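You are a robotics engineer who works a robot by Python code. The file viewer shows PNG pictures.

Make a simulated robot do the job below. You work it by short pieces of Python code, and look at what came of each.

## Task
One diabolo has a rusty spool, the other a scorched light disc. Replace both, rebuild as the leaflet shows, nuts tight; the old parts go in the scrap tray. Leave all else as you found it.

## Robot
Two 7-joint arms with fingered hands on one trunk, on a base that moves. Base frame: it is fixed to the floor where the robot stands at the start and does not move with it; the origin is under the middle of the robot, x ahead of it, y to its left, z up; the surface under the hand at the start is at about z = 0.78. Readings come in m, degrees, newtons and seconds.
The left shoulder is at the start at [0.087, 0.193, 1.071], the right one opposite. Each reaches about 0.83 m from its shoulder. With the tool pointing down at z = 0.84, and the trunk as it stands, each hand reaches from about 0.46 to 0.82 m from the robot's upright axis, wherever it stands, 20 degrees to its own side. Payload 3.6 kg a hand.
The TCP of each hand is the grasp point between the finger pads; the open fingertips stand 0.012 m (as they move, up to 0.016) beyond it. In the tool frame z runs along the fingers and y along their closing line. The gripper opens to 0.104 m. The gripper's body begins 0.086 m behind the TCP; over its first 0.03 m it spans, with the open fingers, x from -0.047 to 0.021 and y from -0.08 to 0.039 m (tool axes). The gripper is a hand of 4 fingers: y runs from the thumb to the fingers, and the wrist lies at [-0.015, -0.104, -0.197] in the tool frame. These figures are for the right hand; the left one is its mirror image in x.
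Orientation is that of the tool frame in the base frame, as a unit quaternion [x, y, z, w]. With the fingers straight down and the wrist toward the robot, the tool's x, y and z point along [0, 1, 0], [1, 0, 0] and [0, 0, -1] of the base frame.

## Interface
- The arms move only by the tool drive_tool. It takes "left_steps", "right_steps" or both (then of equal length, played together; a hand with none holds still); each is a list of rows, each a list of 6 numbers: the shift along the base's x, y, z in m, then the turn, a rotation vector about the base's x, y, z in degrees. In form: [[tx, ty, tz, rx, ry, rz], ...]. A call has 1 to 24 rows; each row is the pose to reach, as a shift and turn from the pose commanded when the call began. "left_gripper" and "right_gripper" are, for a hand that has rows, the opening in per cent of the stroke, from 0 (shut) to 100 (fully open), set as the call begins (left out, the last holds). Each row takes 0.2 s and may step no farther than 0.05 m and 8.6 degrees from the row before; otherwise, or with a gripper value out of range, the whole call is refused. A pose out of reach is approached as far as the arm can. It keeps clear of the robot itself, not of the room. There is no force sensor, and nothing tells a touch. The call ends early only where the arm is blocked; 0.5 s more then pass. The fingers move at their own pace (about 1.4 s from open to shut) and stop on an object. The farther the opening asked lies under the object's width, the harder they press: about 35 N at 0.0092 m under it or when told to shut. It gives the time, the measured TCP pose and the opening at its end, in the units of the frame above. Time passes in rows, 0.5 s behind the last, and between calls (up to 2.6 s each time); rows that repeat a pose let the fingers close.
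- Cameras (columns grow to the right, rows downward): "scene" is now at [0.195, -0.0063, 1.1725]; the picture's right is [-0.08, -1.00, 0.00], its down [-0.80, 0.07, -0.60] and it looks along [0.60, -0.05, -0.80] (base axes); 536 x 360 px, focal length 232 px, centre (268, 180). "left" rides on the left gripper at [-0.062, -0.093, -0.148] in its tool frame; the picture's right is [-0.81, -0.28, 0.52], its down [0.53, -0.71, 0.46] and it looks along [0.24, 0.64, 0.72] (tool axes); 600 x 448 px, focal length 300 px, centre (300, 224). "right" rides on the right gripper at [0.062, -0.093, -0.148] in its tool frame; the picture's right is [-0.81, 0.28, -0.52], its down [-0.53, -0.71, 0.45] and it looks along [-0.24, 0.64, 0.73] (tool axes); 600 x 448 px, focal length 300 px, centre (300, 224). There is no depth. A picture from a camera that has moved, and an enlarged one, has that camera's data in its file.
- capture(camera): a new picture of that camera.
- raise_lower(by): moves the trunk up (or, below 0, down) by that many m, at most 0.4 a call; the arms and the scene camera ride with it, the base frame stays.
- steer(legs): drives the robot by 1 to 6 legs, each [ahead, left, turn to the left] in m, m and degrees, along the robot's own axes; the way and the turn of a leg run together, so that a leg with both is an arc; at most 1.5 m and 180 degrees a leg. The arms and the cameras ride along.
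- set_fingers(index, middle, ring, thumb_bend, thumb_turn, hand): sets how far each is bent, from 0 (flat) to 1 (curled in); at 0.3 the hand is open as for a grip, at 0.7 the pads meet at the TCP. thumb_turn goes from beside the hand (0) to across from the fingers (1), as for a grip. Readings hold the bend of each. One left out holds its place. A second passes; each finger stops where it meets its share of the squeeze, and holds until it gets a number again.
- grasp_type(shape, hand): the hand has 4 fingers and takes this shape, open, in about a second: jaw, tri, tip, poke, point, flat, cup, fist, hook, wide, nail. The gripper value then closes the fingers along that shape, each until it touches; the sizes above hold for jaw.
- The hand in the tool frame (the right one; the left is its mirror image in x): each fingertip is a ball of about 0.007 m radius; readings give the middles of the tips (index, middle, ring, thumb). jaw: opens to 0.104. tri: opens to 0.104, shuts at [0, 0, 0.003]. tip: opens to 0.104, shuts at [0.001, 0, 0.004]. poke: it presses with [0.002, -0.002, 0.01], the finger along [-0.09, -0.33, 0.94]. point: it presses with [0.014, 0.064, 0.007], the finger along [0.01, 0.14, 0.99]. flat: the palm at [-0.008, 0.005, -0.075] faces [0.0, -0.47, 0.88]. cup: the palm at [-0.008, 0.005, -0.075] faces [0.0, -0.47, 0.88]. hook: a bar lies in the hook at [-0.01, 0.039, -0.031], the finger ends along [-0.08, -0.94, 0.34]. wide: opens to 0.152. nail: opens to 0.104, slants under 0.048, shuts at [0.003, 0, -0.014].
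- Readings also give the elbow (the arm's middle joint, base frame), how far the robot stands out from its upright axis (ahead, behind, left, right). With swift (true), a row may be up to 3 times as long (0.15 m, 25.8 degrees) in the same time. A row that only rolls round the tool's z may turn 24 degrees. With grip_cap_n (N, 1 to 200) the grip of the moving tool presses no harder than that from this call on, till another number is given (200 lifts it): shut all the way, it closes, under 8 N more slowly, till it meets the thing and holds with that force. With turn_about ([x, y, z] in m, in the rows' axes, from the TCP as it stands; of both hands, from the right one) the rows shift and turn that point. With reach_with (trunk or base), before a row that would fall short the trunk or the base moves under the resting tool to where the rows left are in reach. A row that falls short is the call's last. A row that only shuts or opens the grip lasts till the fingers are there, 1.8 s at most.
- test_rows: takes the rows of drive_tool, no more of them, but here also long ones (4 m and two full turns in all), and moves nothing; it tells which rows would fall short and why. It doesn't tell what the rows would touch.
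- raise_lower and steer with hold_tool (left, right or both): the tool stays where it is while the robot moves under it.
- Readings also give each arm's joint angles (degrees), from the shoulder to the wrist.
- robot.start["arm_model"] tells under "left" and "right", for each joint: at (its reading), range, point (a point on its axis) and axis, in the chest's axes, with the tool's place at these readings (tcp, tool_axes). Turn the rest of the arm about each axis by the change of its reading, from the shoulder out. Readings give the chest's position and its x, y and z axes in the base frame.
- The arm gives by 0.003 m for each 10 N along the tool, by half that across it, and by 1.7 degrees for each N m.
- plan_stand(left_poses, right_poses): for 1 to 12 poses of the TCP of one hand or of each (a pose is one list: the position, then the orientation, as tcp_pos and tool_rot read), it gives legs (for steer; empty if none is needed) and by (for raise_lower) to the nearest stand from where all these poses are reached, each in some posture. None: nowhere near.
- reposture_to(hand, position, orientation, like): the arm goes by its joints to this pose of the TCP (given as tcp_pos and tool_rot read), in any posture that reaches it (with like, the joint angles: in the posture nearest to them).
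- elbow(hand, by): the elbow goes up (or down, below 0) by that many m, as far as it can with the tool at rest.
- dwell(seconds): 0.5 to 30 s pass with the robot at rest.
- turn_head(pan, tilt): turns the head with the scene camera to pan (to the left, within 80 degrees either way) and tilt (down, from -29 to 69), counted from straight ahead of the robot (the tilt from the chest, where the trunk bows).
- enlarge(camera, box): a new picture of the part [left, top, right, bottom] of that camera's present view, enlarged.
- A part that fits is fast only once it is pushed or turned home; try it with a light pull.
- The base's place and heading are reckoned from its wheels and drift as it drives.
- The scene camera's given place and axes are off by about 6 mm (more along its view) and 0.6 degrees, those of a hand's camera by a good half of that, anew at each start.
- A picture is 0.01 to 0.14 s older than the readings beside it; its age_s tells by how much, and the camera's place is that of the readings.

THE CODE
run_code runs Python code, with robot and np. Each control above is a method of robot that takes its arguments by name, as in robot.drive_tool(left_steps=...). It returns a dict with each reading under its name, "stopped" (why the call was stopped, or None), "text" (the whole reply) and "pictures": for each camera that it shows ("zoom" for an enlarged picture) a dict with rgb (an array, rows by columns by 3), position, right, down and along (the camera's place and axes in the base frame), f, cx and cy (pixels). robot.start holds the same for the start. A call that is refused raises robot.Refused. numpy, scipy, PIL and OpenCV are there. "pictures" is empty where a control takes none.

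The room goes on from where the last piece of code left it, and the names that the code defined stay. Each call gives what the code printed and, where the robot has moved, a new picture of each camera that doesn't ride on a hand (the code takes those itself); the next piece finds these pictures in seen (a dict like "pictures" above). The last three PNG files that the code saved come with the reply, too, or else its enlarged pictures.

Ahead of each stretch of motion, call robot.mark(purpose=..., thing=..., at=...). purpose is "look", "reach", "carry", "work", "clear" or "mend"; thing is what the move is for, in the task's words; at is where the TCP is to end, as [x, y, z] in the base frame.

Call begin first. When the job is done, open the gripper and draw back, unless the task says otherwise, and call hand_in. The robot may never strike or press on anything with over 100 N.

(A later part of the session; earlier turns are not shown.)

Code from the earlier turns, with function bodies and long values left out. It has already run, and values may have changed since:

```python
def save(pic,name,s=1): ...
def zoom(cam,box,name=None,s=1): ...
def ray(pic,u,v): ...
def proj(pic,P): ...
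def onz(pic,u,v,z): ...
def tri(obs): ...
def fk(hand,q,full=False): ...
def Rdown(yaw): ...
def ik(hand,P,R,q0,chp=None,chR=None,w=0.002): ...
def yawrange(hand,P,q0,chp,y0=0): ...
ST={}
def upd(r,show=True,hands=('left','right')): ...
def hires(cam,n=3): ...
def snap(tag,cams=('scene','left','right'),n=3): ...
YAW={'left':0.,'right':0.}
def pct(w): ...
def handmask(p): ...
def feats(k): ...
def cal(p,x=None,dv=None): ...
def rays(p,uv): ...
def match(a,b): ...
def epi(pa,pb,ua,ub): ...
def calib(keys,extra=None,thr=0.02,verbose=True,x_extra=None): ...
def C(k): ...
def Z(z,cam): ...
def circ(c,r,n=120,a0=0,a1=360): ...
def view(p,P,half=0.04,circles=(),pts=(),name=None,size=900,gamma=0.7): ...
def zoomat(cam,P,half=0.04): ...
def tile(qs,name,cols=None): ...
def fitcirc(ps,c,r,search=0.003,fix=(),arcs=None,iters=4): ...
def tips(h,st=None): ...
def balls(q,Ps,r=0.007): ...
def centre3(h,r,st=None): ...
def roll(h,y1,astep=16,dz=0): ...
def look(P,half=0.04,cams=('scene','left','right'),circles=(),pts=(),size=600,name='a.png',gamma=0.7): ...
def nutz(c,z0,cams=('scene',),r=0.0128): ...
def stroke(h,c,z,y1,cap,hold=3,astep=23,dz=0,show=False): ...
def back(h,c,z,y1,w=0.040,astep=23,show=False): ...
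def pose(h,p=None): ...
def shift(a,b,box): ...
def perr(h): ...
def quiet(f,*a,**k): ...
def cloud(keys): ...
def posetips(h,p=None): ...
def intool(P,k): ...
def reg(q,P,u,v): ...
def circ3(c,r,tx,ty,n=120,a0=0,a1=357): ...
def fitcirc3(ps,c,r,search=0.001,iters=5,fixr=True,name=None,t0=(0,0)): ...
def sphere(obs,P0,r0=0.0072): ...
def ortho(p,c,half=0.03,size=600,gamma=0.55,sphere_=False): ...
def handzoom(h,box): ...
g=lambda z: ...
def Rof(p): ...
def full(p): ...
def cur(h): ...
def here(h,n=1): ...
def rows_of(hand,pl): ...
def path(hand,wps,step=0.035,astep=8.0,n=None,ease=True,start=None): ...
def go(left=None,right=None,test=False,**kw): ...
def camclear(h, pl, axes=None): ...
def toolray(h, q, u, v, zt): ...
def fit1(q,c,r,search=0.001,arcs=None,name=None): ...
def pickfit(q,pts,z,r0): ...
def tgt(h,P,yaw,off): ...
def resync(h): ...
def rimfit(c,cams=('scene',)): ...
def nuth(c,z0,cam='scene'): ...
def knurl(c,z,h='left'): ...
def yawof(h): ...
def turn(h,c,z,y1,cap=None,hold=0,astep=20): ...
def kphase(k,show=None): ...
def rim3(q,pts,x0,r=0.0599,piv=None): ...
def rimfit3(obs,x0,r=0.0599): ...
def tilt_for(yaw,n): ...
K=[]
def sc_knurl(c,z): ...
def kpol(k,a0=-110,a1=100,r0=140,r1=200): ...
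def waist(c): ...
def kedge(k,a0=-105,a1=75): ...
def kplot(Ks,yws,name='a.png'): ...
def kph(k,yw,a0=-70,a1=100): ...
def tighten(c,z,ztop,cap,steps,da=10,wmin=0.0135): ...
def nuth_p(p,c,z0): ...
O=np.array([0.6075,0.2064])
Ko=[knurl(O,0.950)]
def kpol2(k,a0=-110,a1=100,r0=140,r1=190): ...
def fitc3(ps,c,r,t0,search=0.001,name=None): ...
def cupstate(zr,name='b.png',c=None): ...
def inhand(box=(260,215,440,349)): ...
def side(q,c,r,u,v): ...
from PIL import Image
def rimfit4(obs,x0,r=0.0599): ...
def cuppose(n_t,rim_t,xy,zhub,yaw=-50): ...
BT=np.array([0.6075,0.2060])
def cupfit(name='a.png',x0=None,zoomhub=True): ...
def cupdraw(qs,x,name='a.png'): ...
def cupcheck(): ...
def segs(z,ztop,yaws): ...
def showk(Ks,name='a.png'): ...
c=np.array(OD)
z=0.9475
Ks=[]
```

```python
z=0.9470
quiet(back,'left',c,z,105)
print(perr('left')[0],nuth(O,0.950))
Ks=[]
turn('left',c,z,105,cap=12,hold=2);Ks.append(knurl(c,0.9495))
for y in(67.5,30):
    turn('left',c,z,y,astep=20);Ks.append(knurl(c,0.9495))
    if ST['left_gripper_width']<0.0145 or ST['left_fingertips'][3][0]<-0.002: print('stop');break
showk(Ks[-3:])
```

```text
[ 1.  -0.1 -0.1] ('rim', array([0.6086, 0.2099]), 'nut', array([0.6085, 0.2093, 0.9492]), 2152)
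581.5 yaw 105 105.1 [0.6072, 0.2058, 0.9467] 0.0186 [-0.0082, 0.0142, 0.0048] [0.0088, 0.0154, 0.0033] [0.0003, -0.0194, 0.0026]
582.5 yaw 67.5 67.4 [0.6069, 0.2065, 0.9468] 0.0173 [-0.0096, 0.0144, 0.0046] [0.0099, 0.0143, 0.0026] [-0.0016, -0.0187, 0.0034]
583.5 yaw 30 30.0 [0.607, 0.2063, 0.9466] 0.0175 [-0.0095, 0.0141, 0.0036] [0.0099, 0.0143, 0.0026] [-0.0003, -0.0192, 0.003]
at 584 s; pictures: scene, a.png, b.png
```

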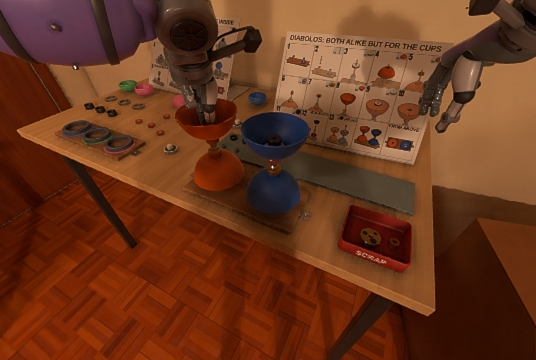

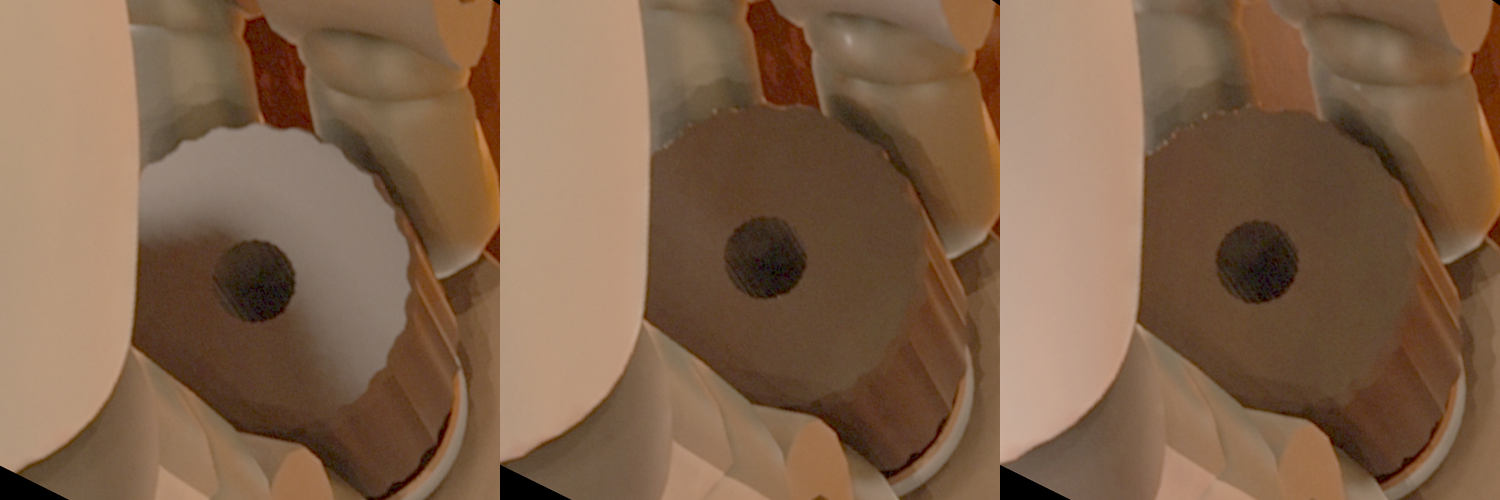

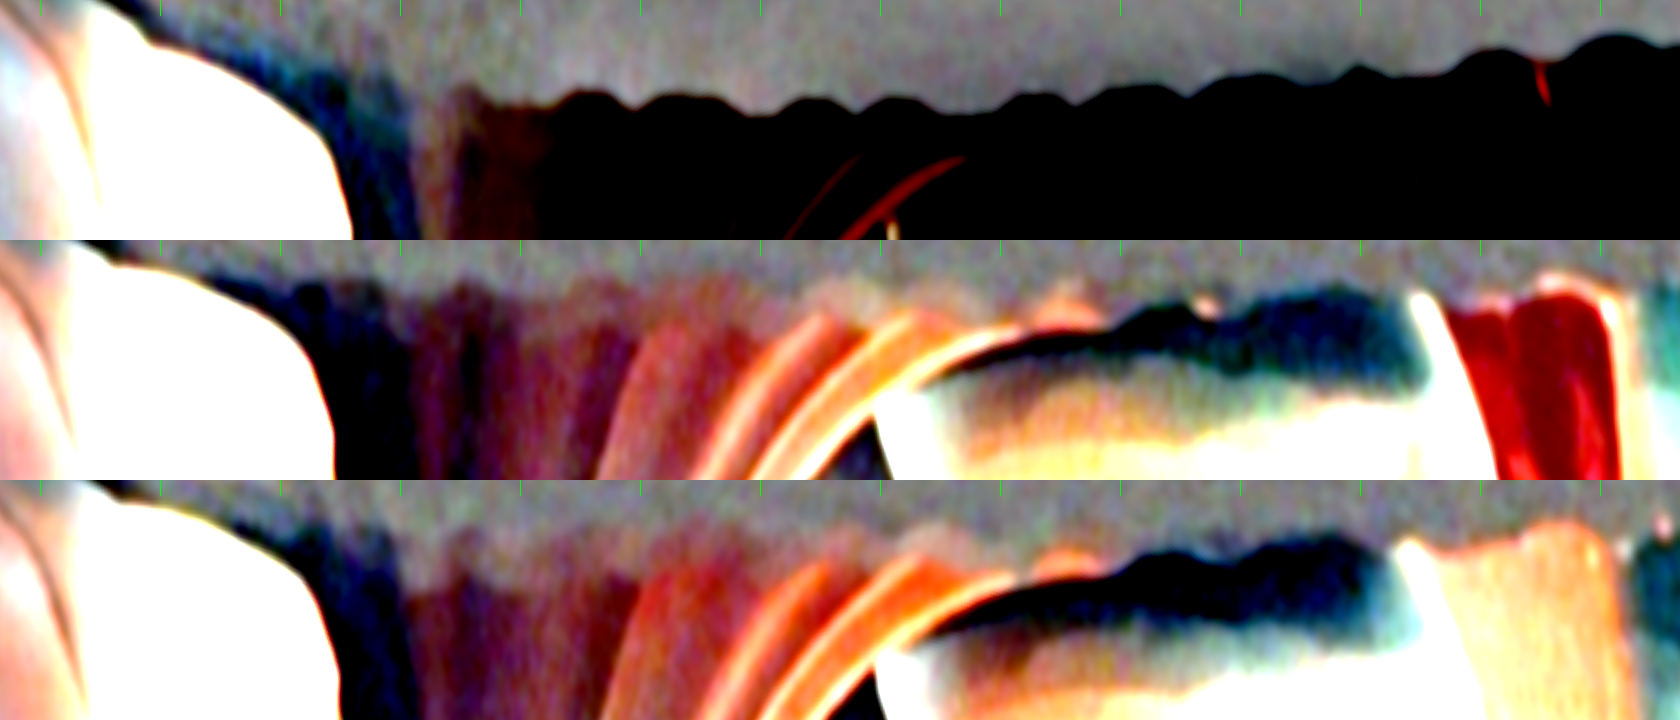

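```python
turn('left',c,z,-7.5,astep=20);Ks.append(knurl(c,0.9495))
showk(Ks[-3:])
```

```text
584.4 yaw -7.5 -7.5 [0.6072, 0.206, 0.9471] 0.0159 [-0.009, 0.0104, 0.0028] [0.0104, 0.0136, 0.0026] [-0.0005, -0.0129, 0.0022]
at 584 s; pictures: scene, a.png, b.png
```

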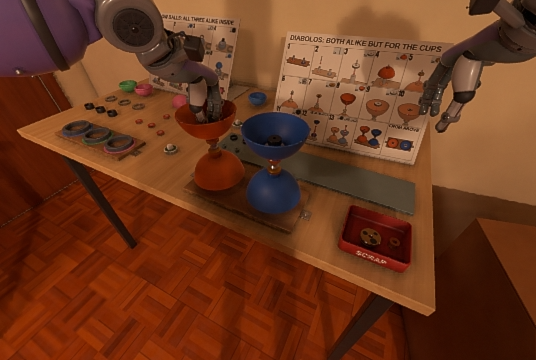

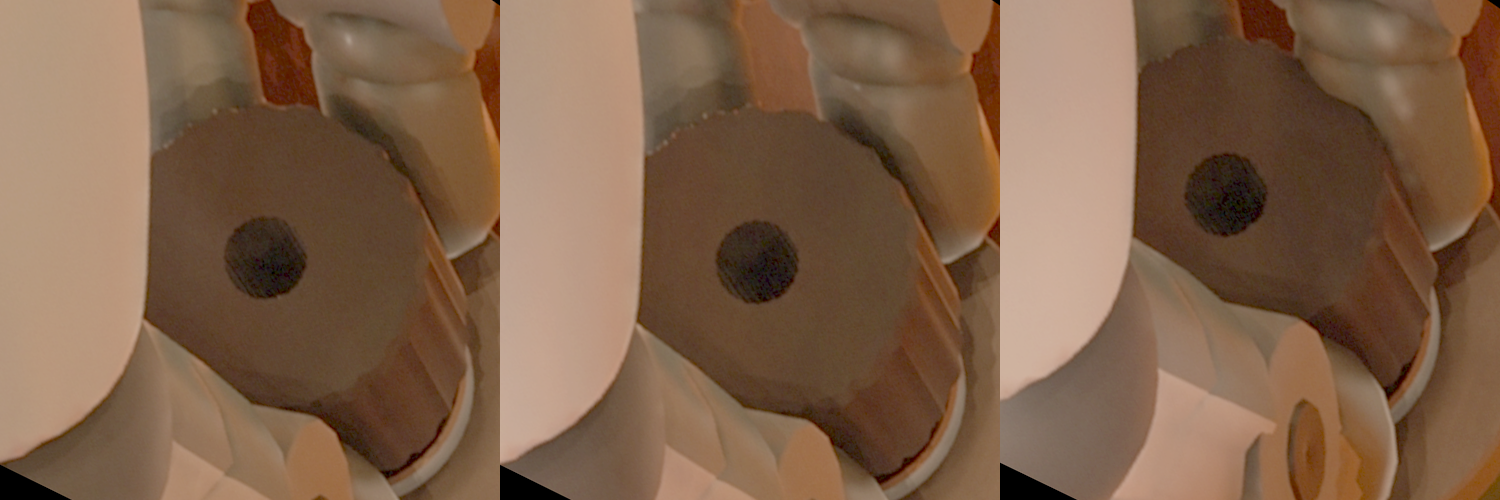

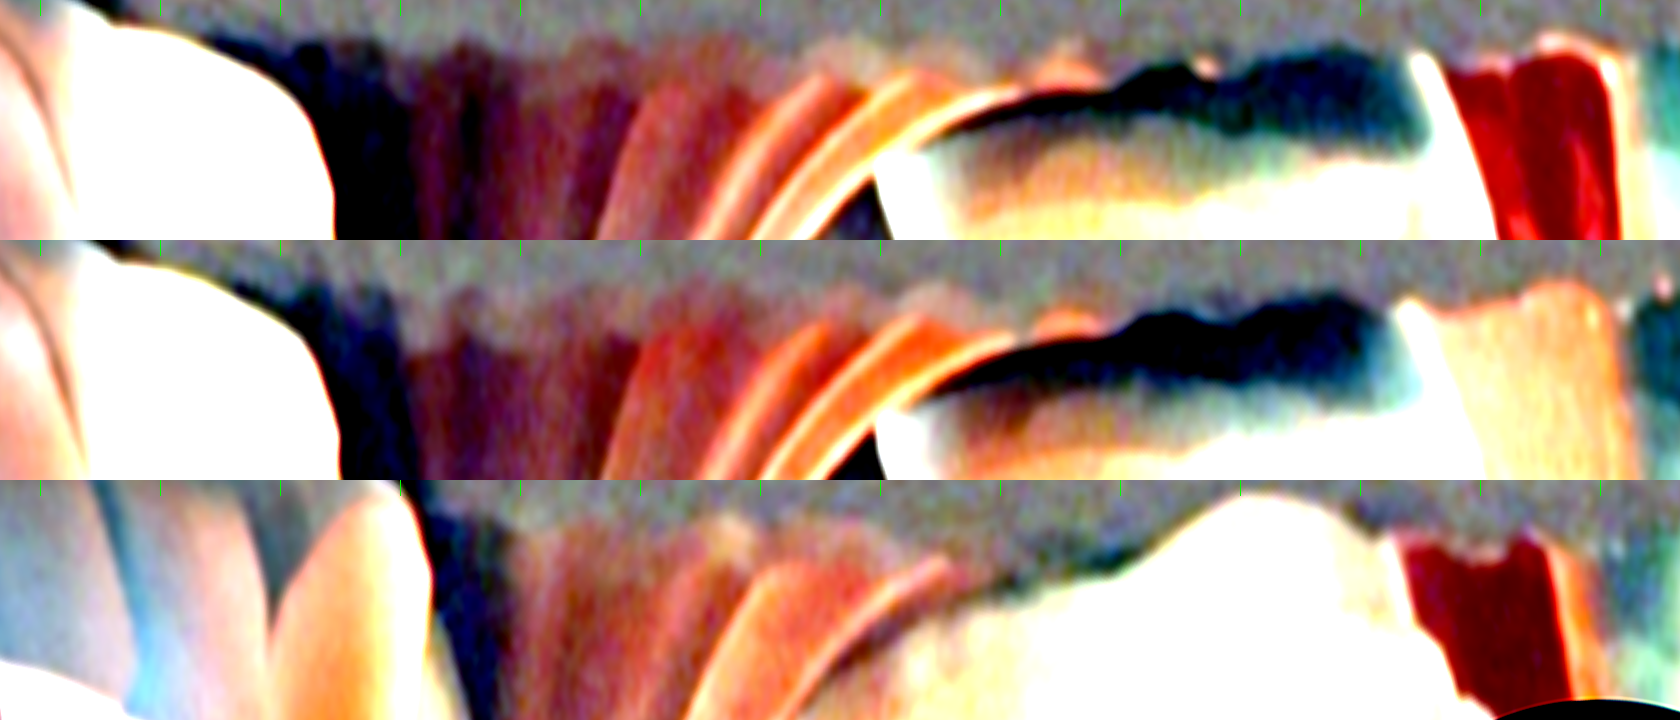

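```python
quiet(go,left=[cur('left')]*2,lg=pct(0.040),show=False)
print(ST['left_gripper_width'],ST['left_fingertips'],perr('left')[0])
Ks.append(knurl(c,0.9495));showk(Ks[-3:],'c.png')
qs=look([*BT,0.95],0.075,cams=('scene','left'),size=800,name='a.png',gamma=0.5,circles=[([*O,0.9706],0.0599),([*BT,0.950],0.013)])
print(rimfit(O))
```

```text
0.0389 [[-0.0076, 0.0264, 0.0042], [0.0101, 0.0284, 0.0049], [0.0252, -0.0065, -0.0558], [-0.0004, -0.0279, 0.0035]] [-0.7 -0.7 -0.7]
(array([0.6107, 0.2076]), np.float64(0.28))
at 586 s; pictures: scene, c.png, b.png, a.png
```

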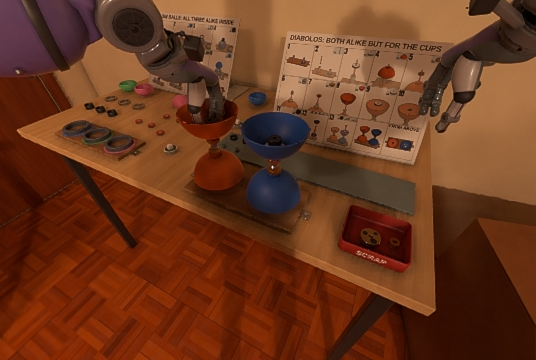

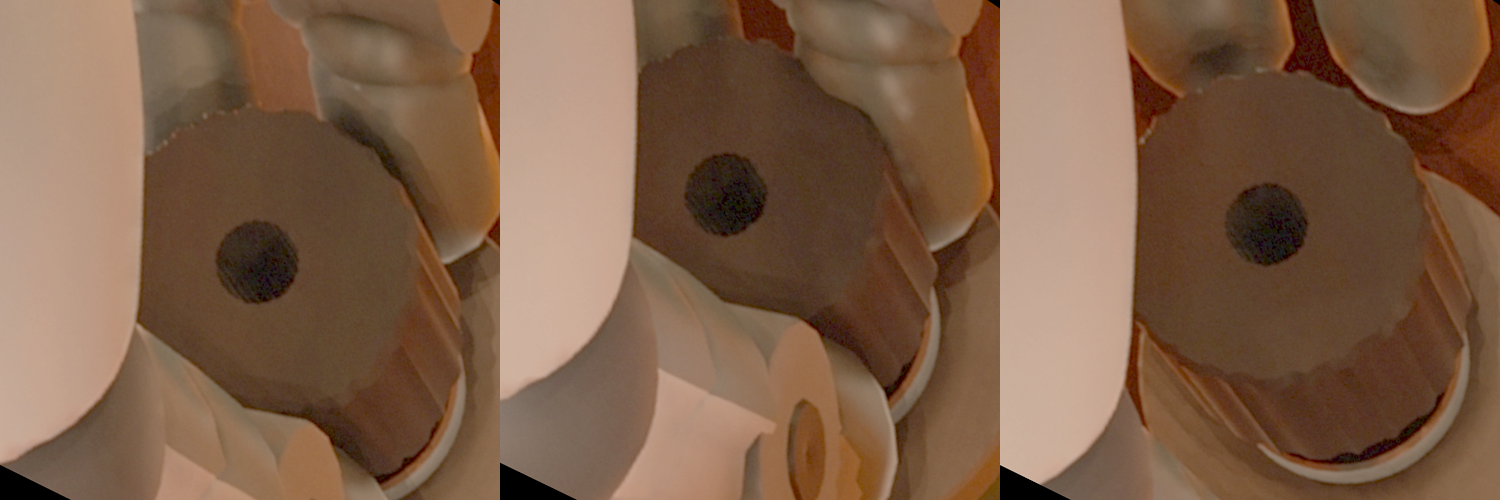

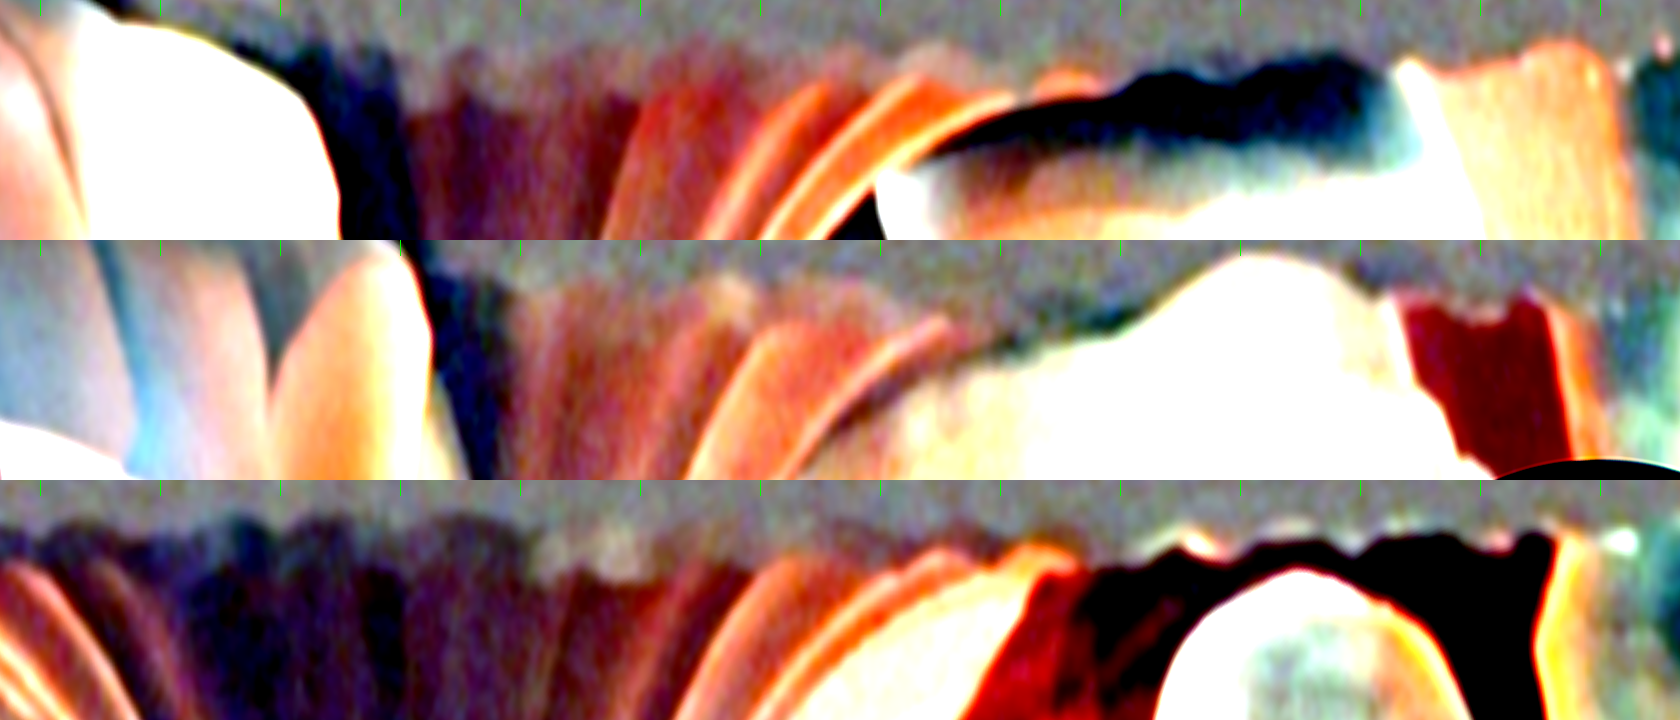

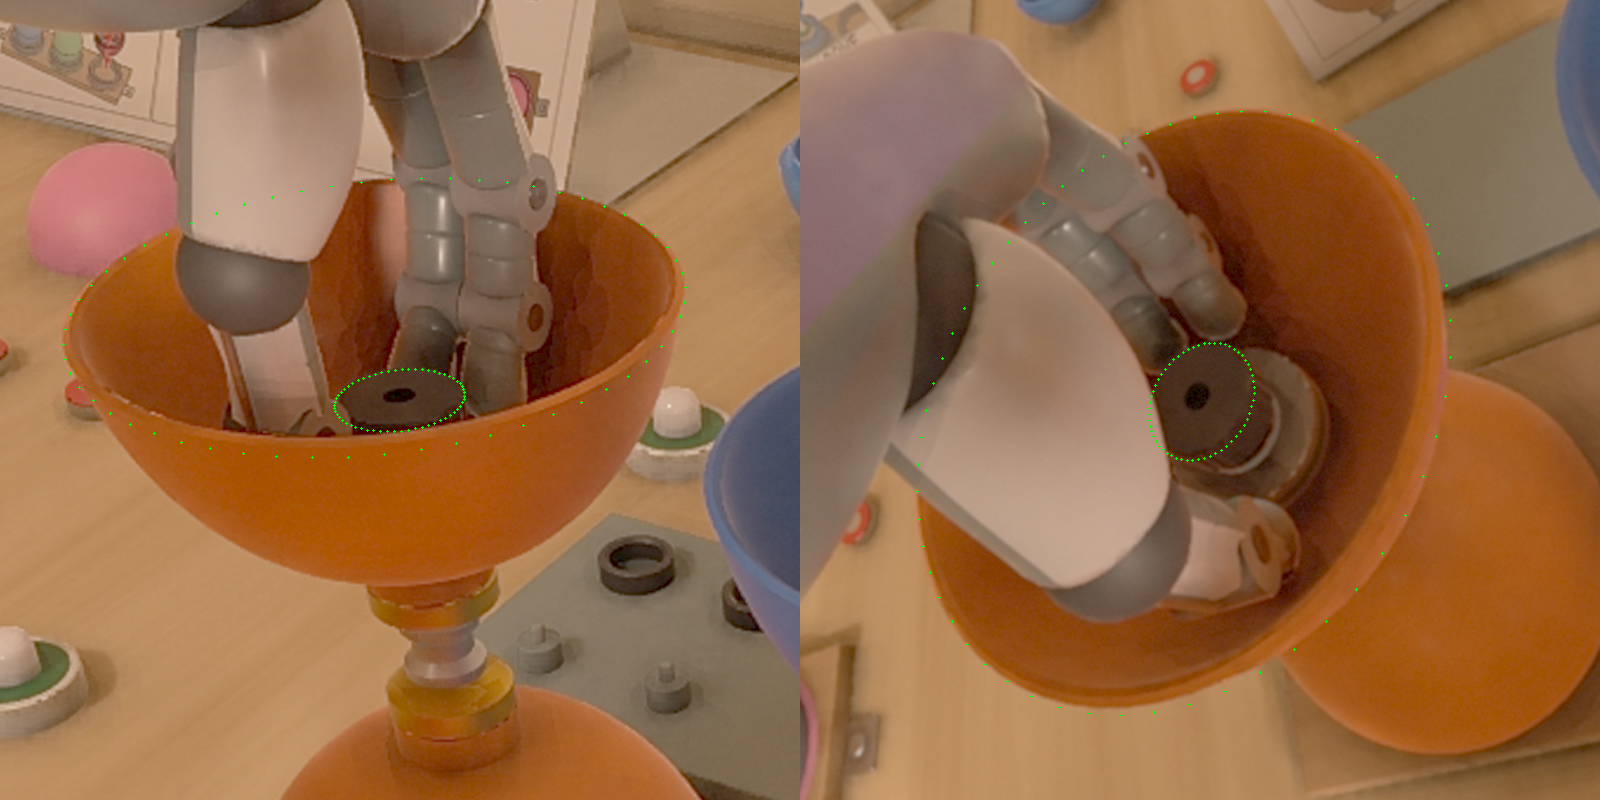

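```python
c=np.array([0.6088,0.2068]);z=0.9472
Kt=[Ks[-1]]
turn('left',c,z,YAW['left'],cap=20,hold=2);Kt.append(knurl(c,0.9497));print('   phase',kph(Kt[-1],YAW['left'],-70,-8))
for i in range(2):
    if ST['left_gripper_width']<0.0135 or ST['left_fingertips'][3][0]<-0.0042: print('sinking');break
    turn('left',c,z,YAW['left']-10);Kt.append(knurl(c,0.9497));print('   phase',kph(Kt[-1],YAW['left'],-70,-8))
showk(Kt[-4:])
```

```text
586.6 yaw -7.5 -7.5 [0.6094, 0.205, 0.949] 0.0204 [-0.0091, 0.0147, 0.0051] [0.0095, 0.0143, 0.0039] [0.0001, -0.0224, 0.003]
   phase (7.5, 0.54)
587.3 yaw -17.5 -17.2 [0.6095, 0.2048, 0.9485] 0.0176 [-0.0089, 0.0127, 0.0037] [0.0087, 0.0132, 0.0024] [-0.0007, -0.0204, 0.003]
   phase (13.0, 0.07)
588.0 yaw -27.5 -27.6 [0.6086, 0.2047, 0.9473] 0.0164 [-0.0089, 0.0127, 0.0037] [0.0102, 0.013, 0.0032] [0.0, -0.0191, 0.0019]
   phase (6.1, 1.23)
at 588 s; pictures: scene, a.png, b.png
```

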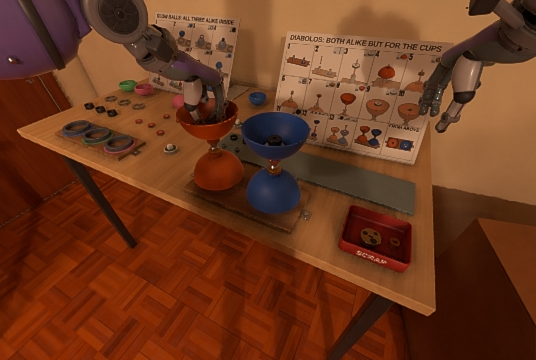

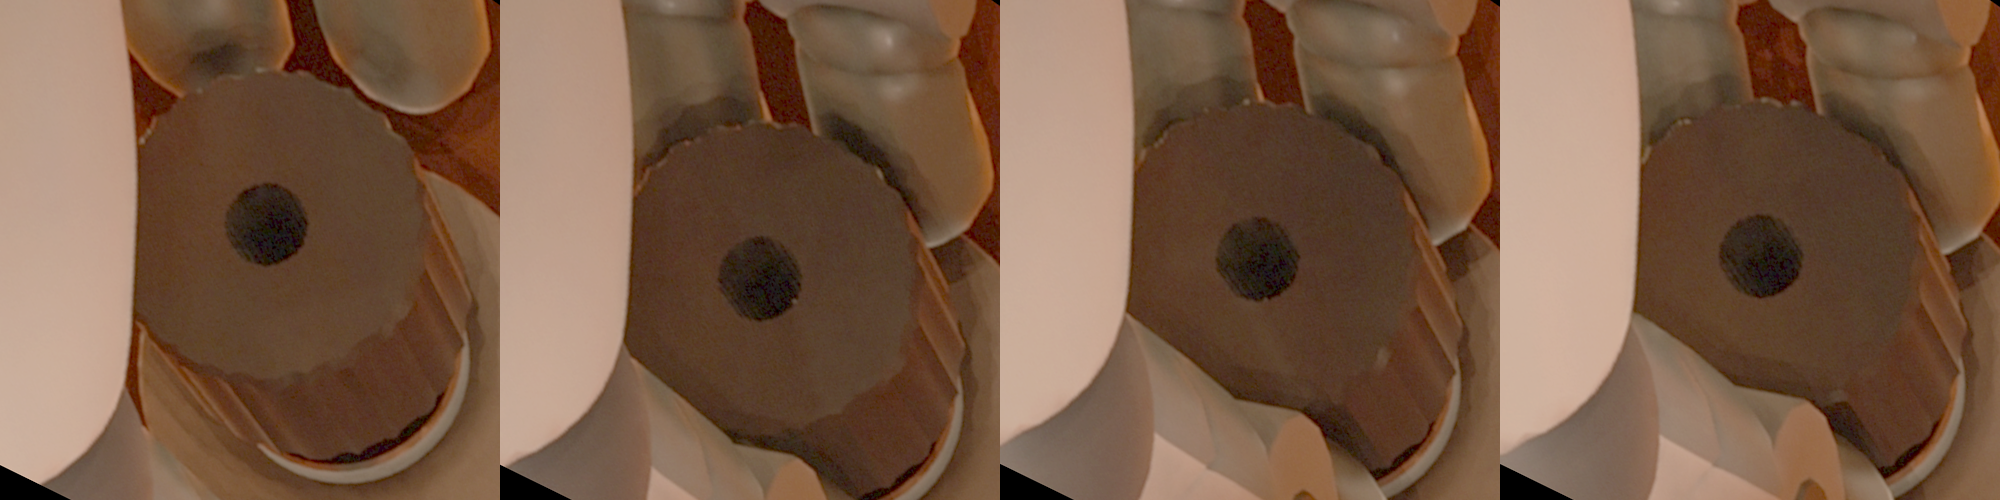

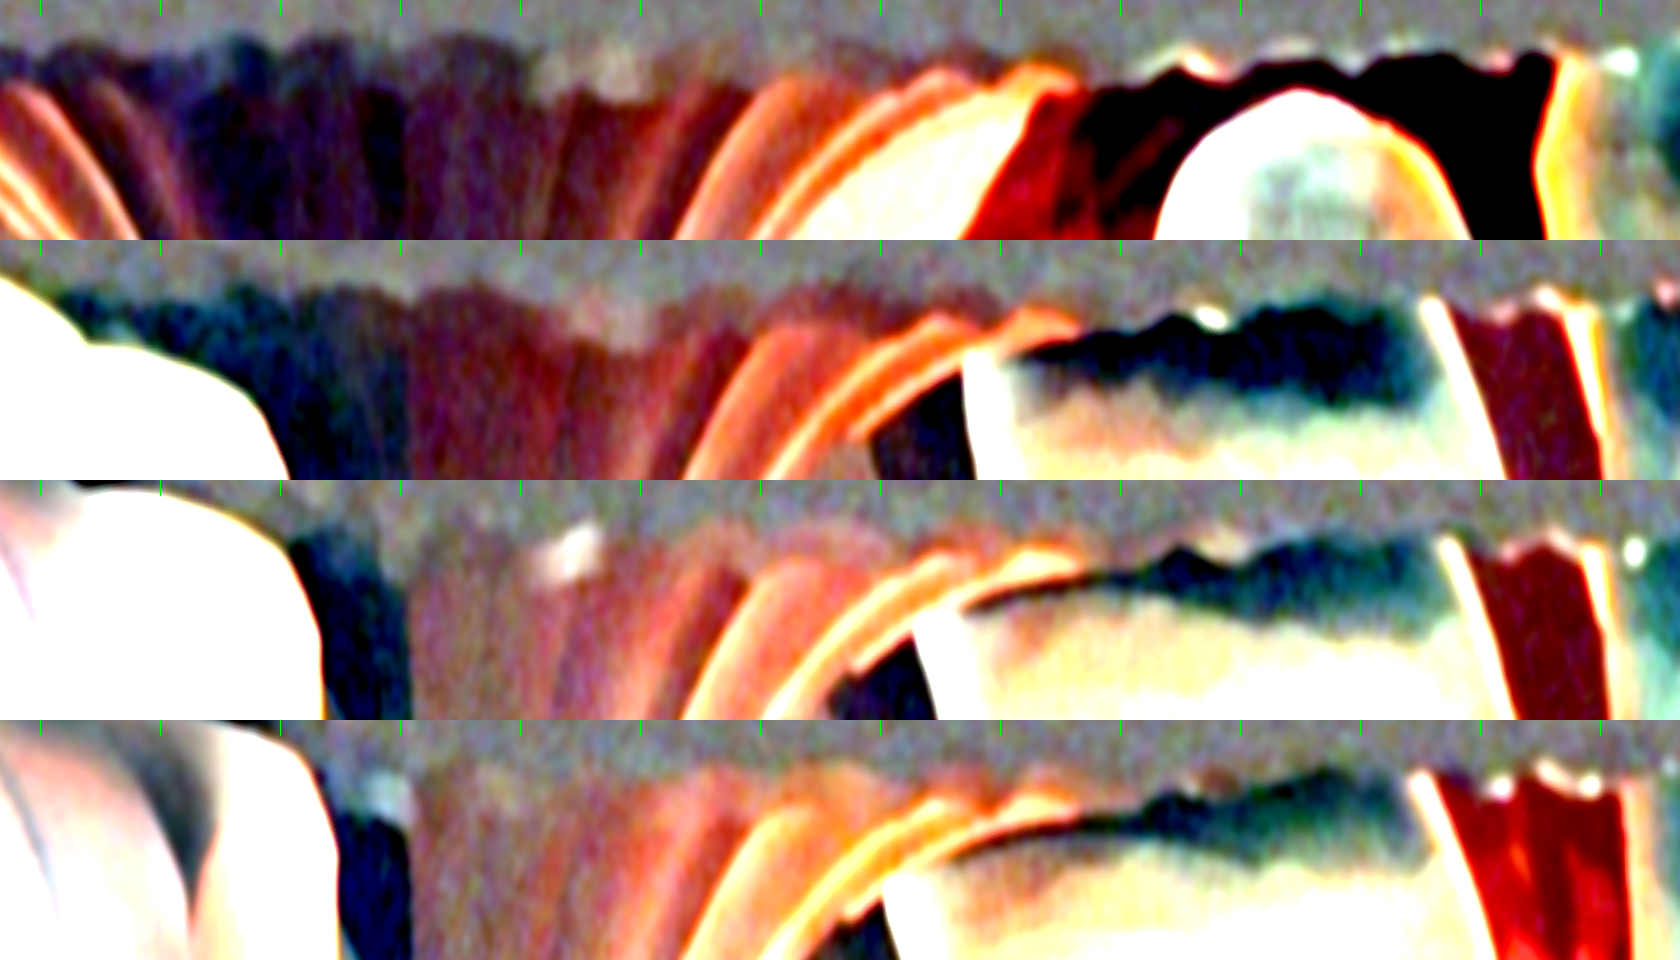

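```python
for i in range(2):
    if ST['left_gripper_width']<0.0135 or ST['left_fingertips'][3][0]<-0.0042: print('sinking');break
    turn('left',c,z,YAW['left']-10);Kt.append(knurl(c,0.9497))
showk(Kt[-3:])
qs=look([*BT,0.92],0.1,cams=('scene','left'),size=800,name='c.png',gamma=0.5,circles=[([*O,0.9706],0.0599),([*BT,0.950],0.013)])
```

```text
588.6 yaw -37.5 -37.4 [0.6086, 0.2052, 0.9474] 0.0163 [-0.0089, 0.0127, 0.0037] [0.0102, 0.013, 0.0032] [0.0, -0.0191, 0.0019]
589.3 yaw -47.5 -47.5 [0.6091, 0.2045, 0.9475] 0.0163 [-0.0089, 0.0127, 0.0037] [0.0102, 0.013, 0.0032] [0.0, -0.0191, 0.0019]
at 589 s; pictures: scene, a.png, b.png, c.png
```

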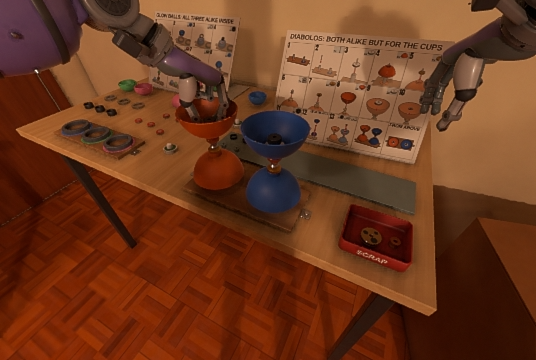

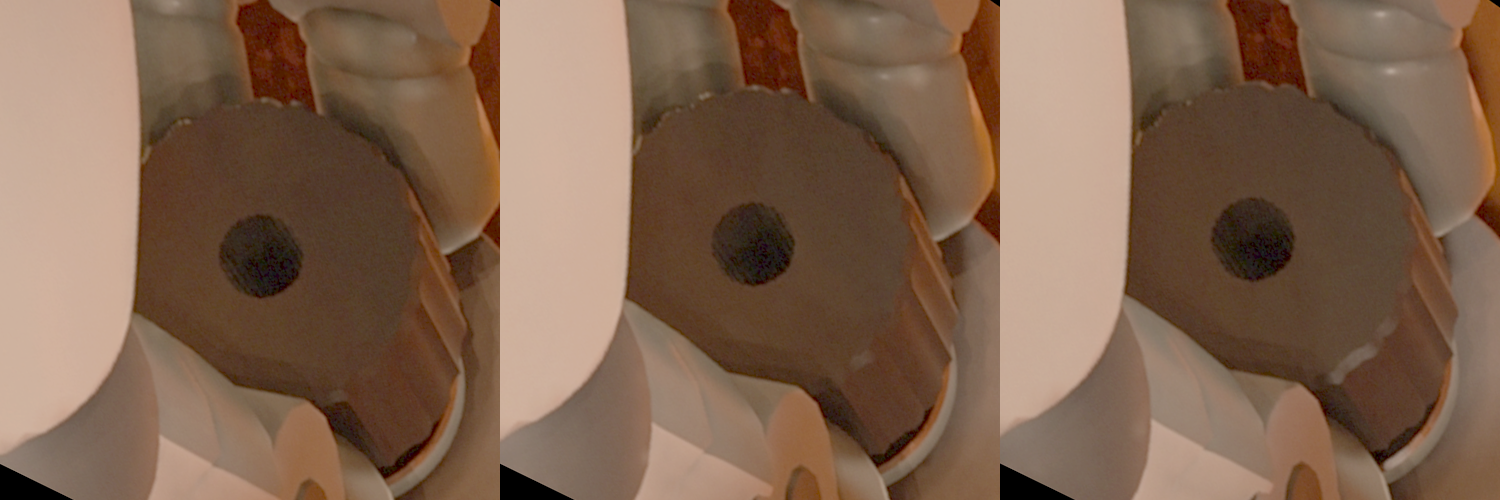

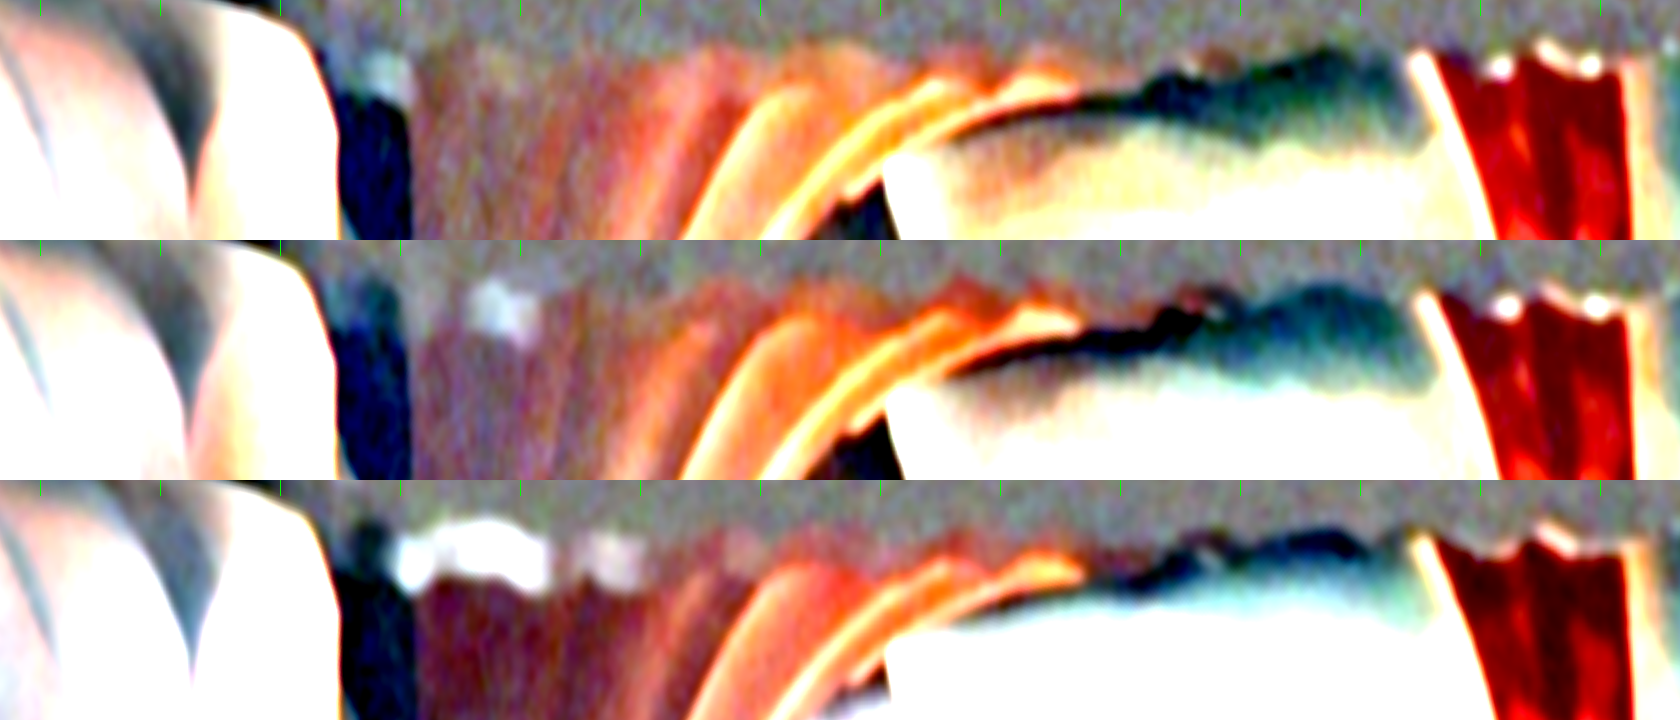

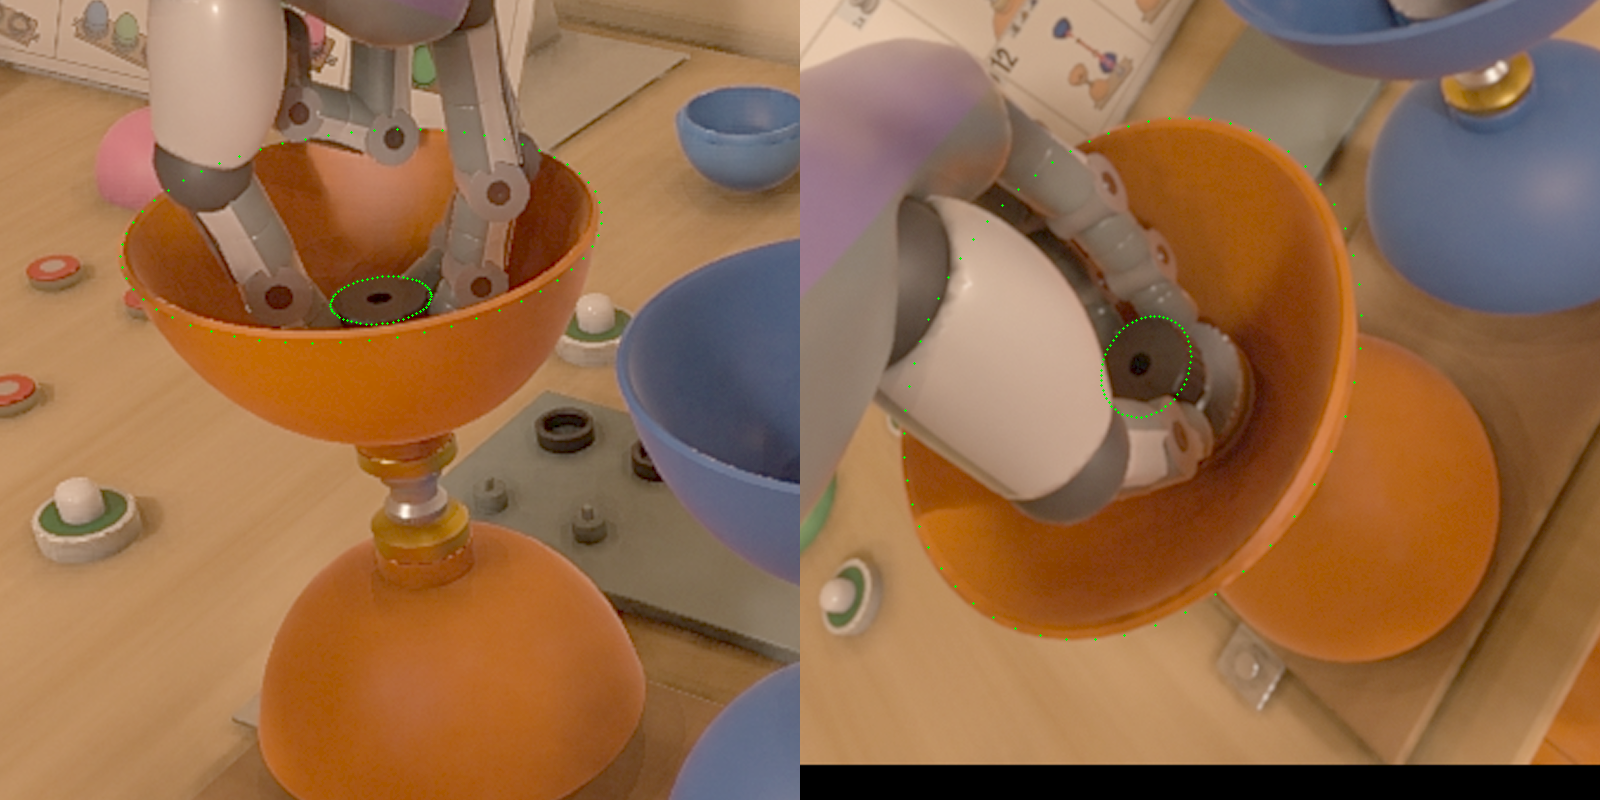

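```python
def waist():
    z1=cal(zoomat('scene',[*BT,0.89],0.035));return view(z1,[*BT,0.89],0.035,size=900,gamma=0.8)
def bore(cc,zt,cam='left'):
    z1=cal(zoomat(cam,[*cc,zt],0.01));return view(z1,[*cc,zt],0.008,size=600,gamma=0.4)
W1=waist();b1=bore([0.6095,0.207],0.9495)
tile([W1],'a.png');tile([b1],'b.png')
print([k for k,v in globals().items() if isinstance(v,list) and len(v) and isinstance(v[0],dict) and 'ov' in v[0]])
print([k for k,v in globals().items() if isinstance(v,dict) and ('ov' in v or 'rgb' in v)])
```

```text
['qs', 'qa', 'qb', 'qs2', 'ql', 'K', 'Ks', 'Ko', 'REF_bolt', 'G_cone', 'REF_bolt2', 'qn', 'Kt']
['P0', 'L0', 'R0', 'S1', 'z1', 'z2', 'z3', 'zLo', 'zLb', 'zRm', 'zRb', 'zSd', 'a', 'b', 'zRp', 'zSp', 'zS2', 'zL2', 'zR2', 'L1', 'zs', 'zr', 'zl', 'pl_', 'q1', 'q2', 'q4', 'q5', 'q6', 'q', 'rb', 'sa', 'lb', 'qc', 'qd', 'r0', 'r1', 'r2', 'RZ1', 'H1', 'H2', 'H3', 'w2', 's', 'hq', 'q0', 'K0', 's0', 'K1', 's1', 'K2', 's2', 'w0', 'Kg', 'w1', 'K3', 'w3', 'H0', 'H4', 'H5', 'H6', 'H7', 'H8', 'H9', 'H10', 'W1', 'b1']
at 589 s; pictures: a.png, b.png
```

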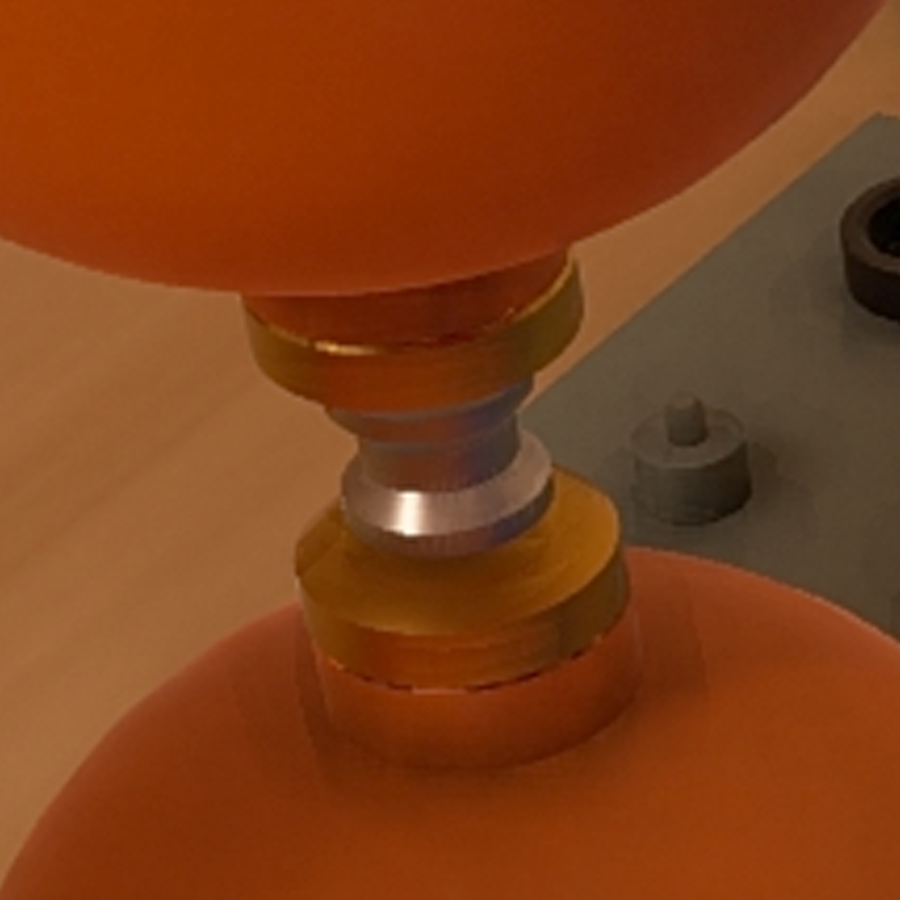

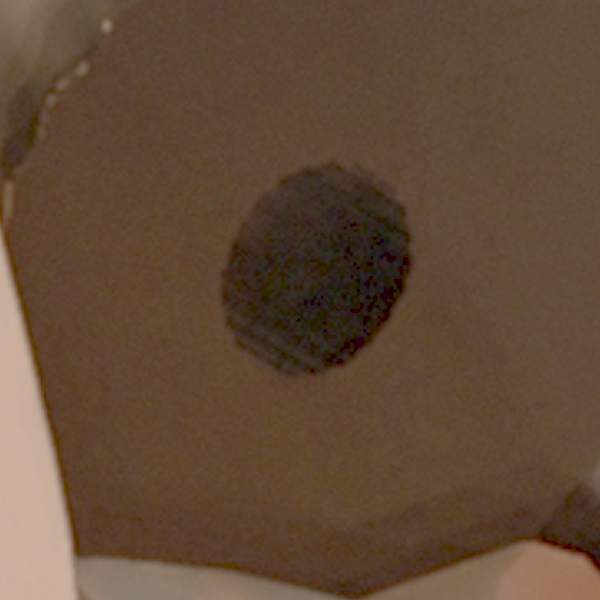

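```python
print(len(Ko),len(K))
ims=[Ko[0],Ko[1],Kt[0],Kt[-1]]
top=np.hstack([k['ov'] for k in ims]);Image.fromarray((255*(top/255.)**0.7).astype(np.uint8)).save('a.png')
qs=look([*BT,0.95],0.075,cams=('scene','left'),size=950,name='c.png',gamma=0.5)
print(fitcirc3(qs,[0.610,0.207,0.9706],0.0599,search=0.002,t0=(0,0.02),name='b.png'))
```

```text
6 2
(array([0.6103, 0.2072, 0.9705]), array([-0.8,  1.7]), np.float64(0.0599), 0.18)
at 589 s; pictures: a.png, c.png, b.png
```

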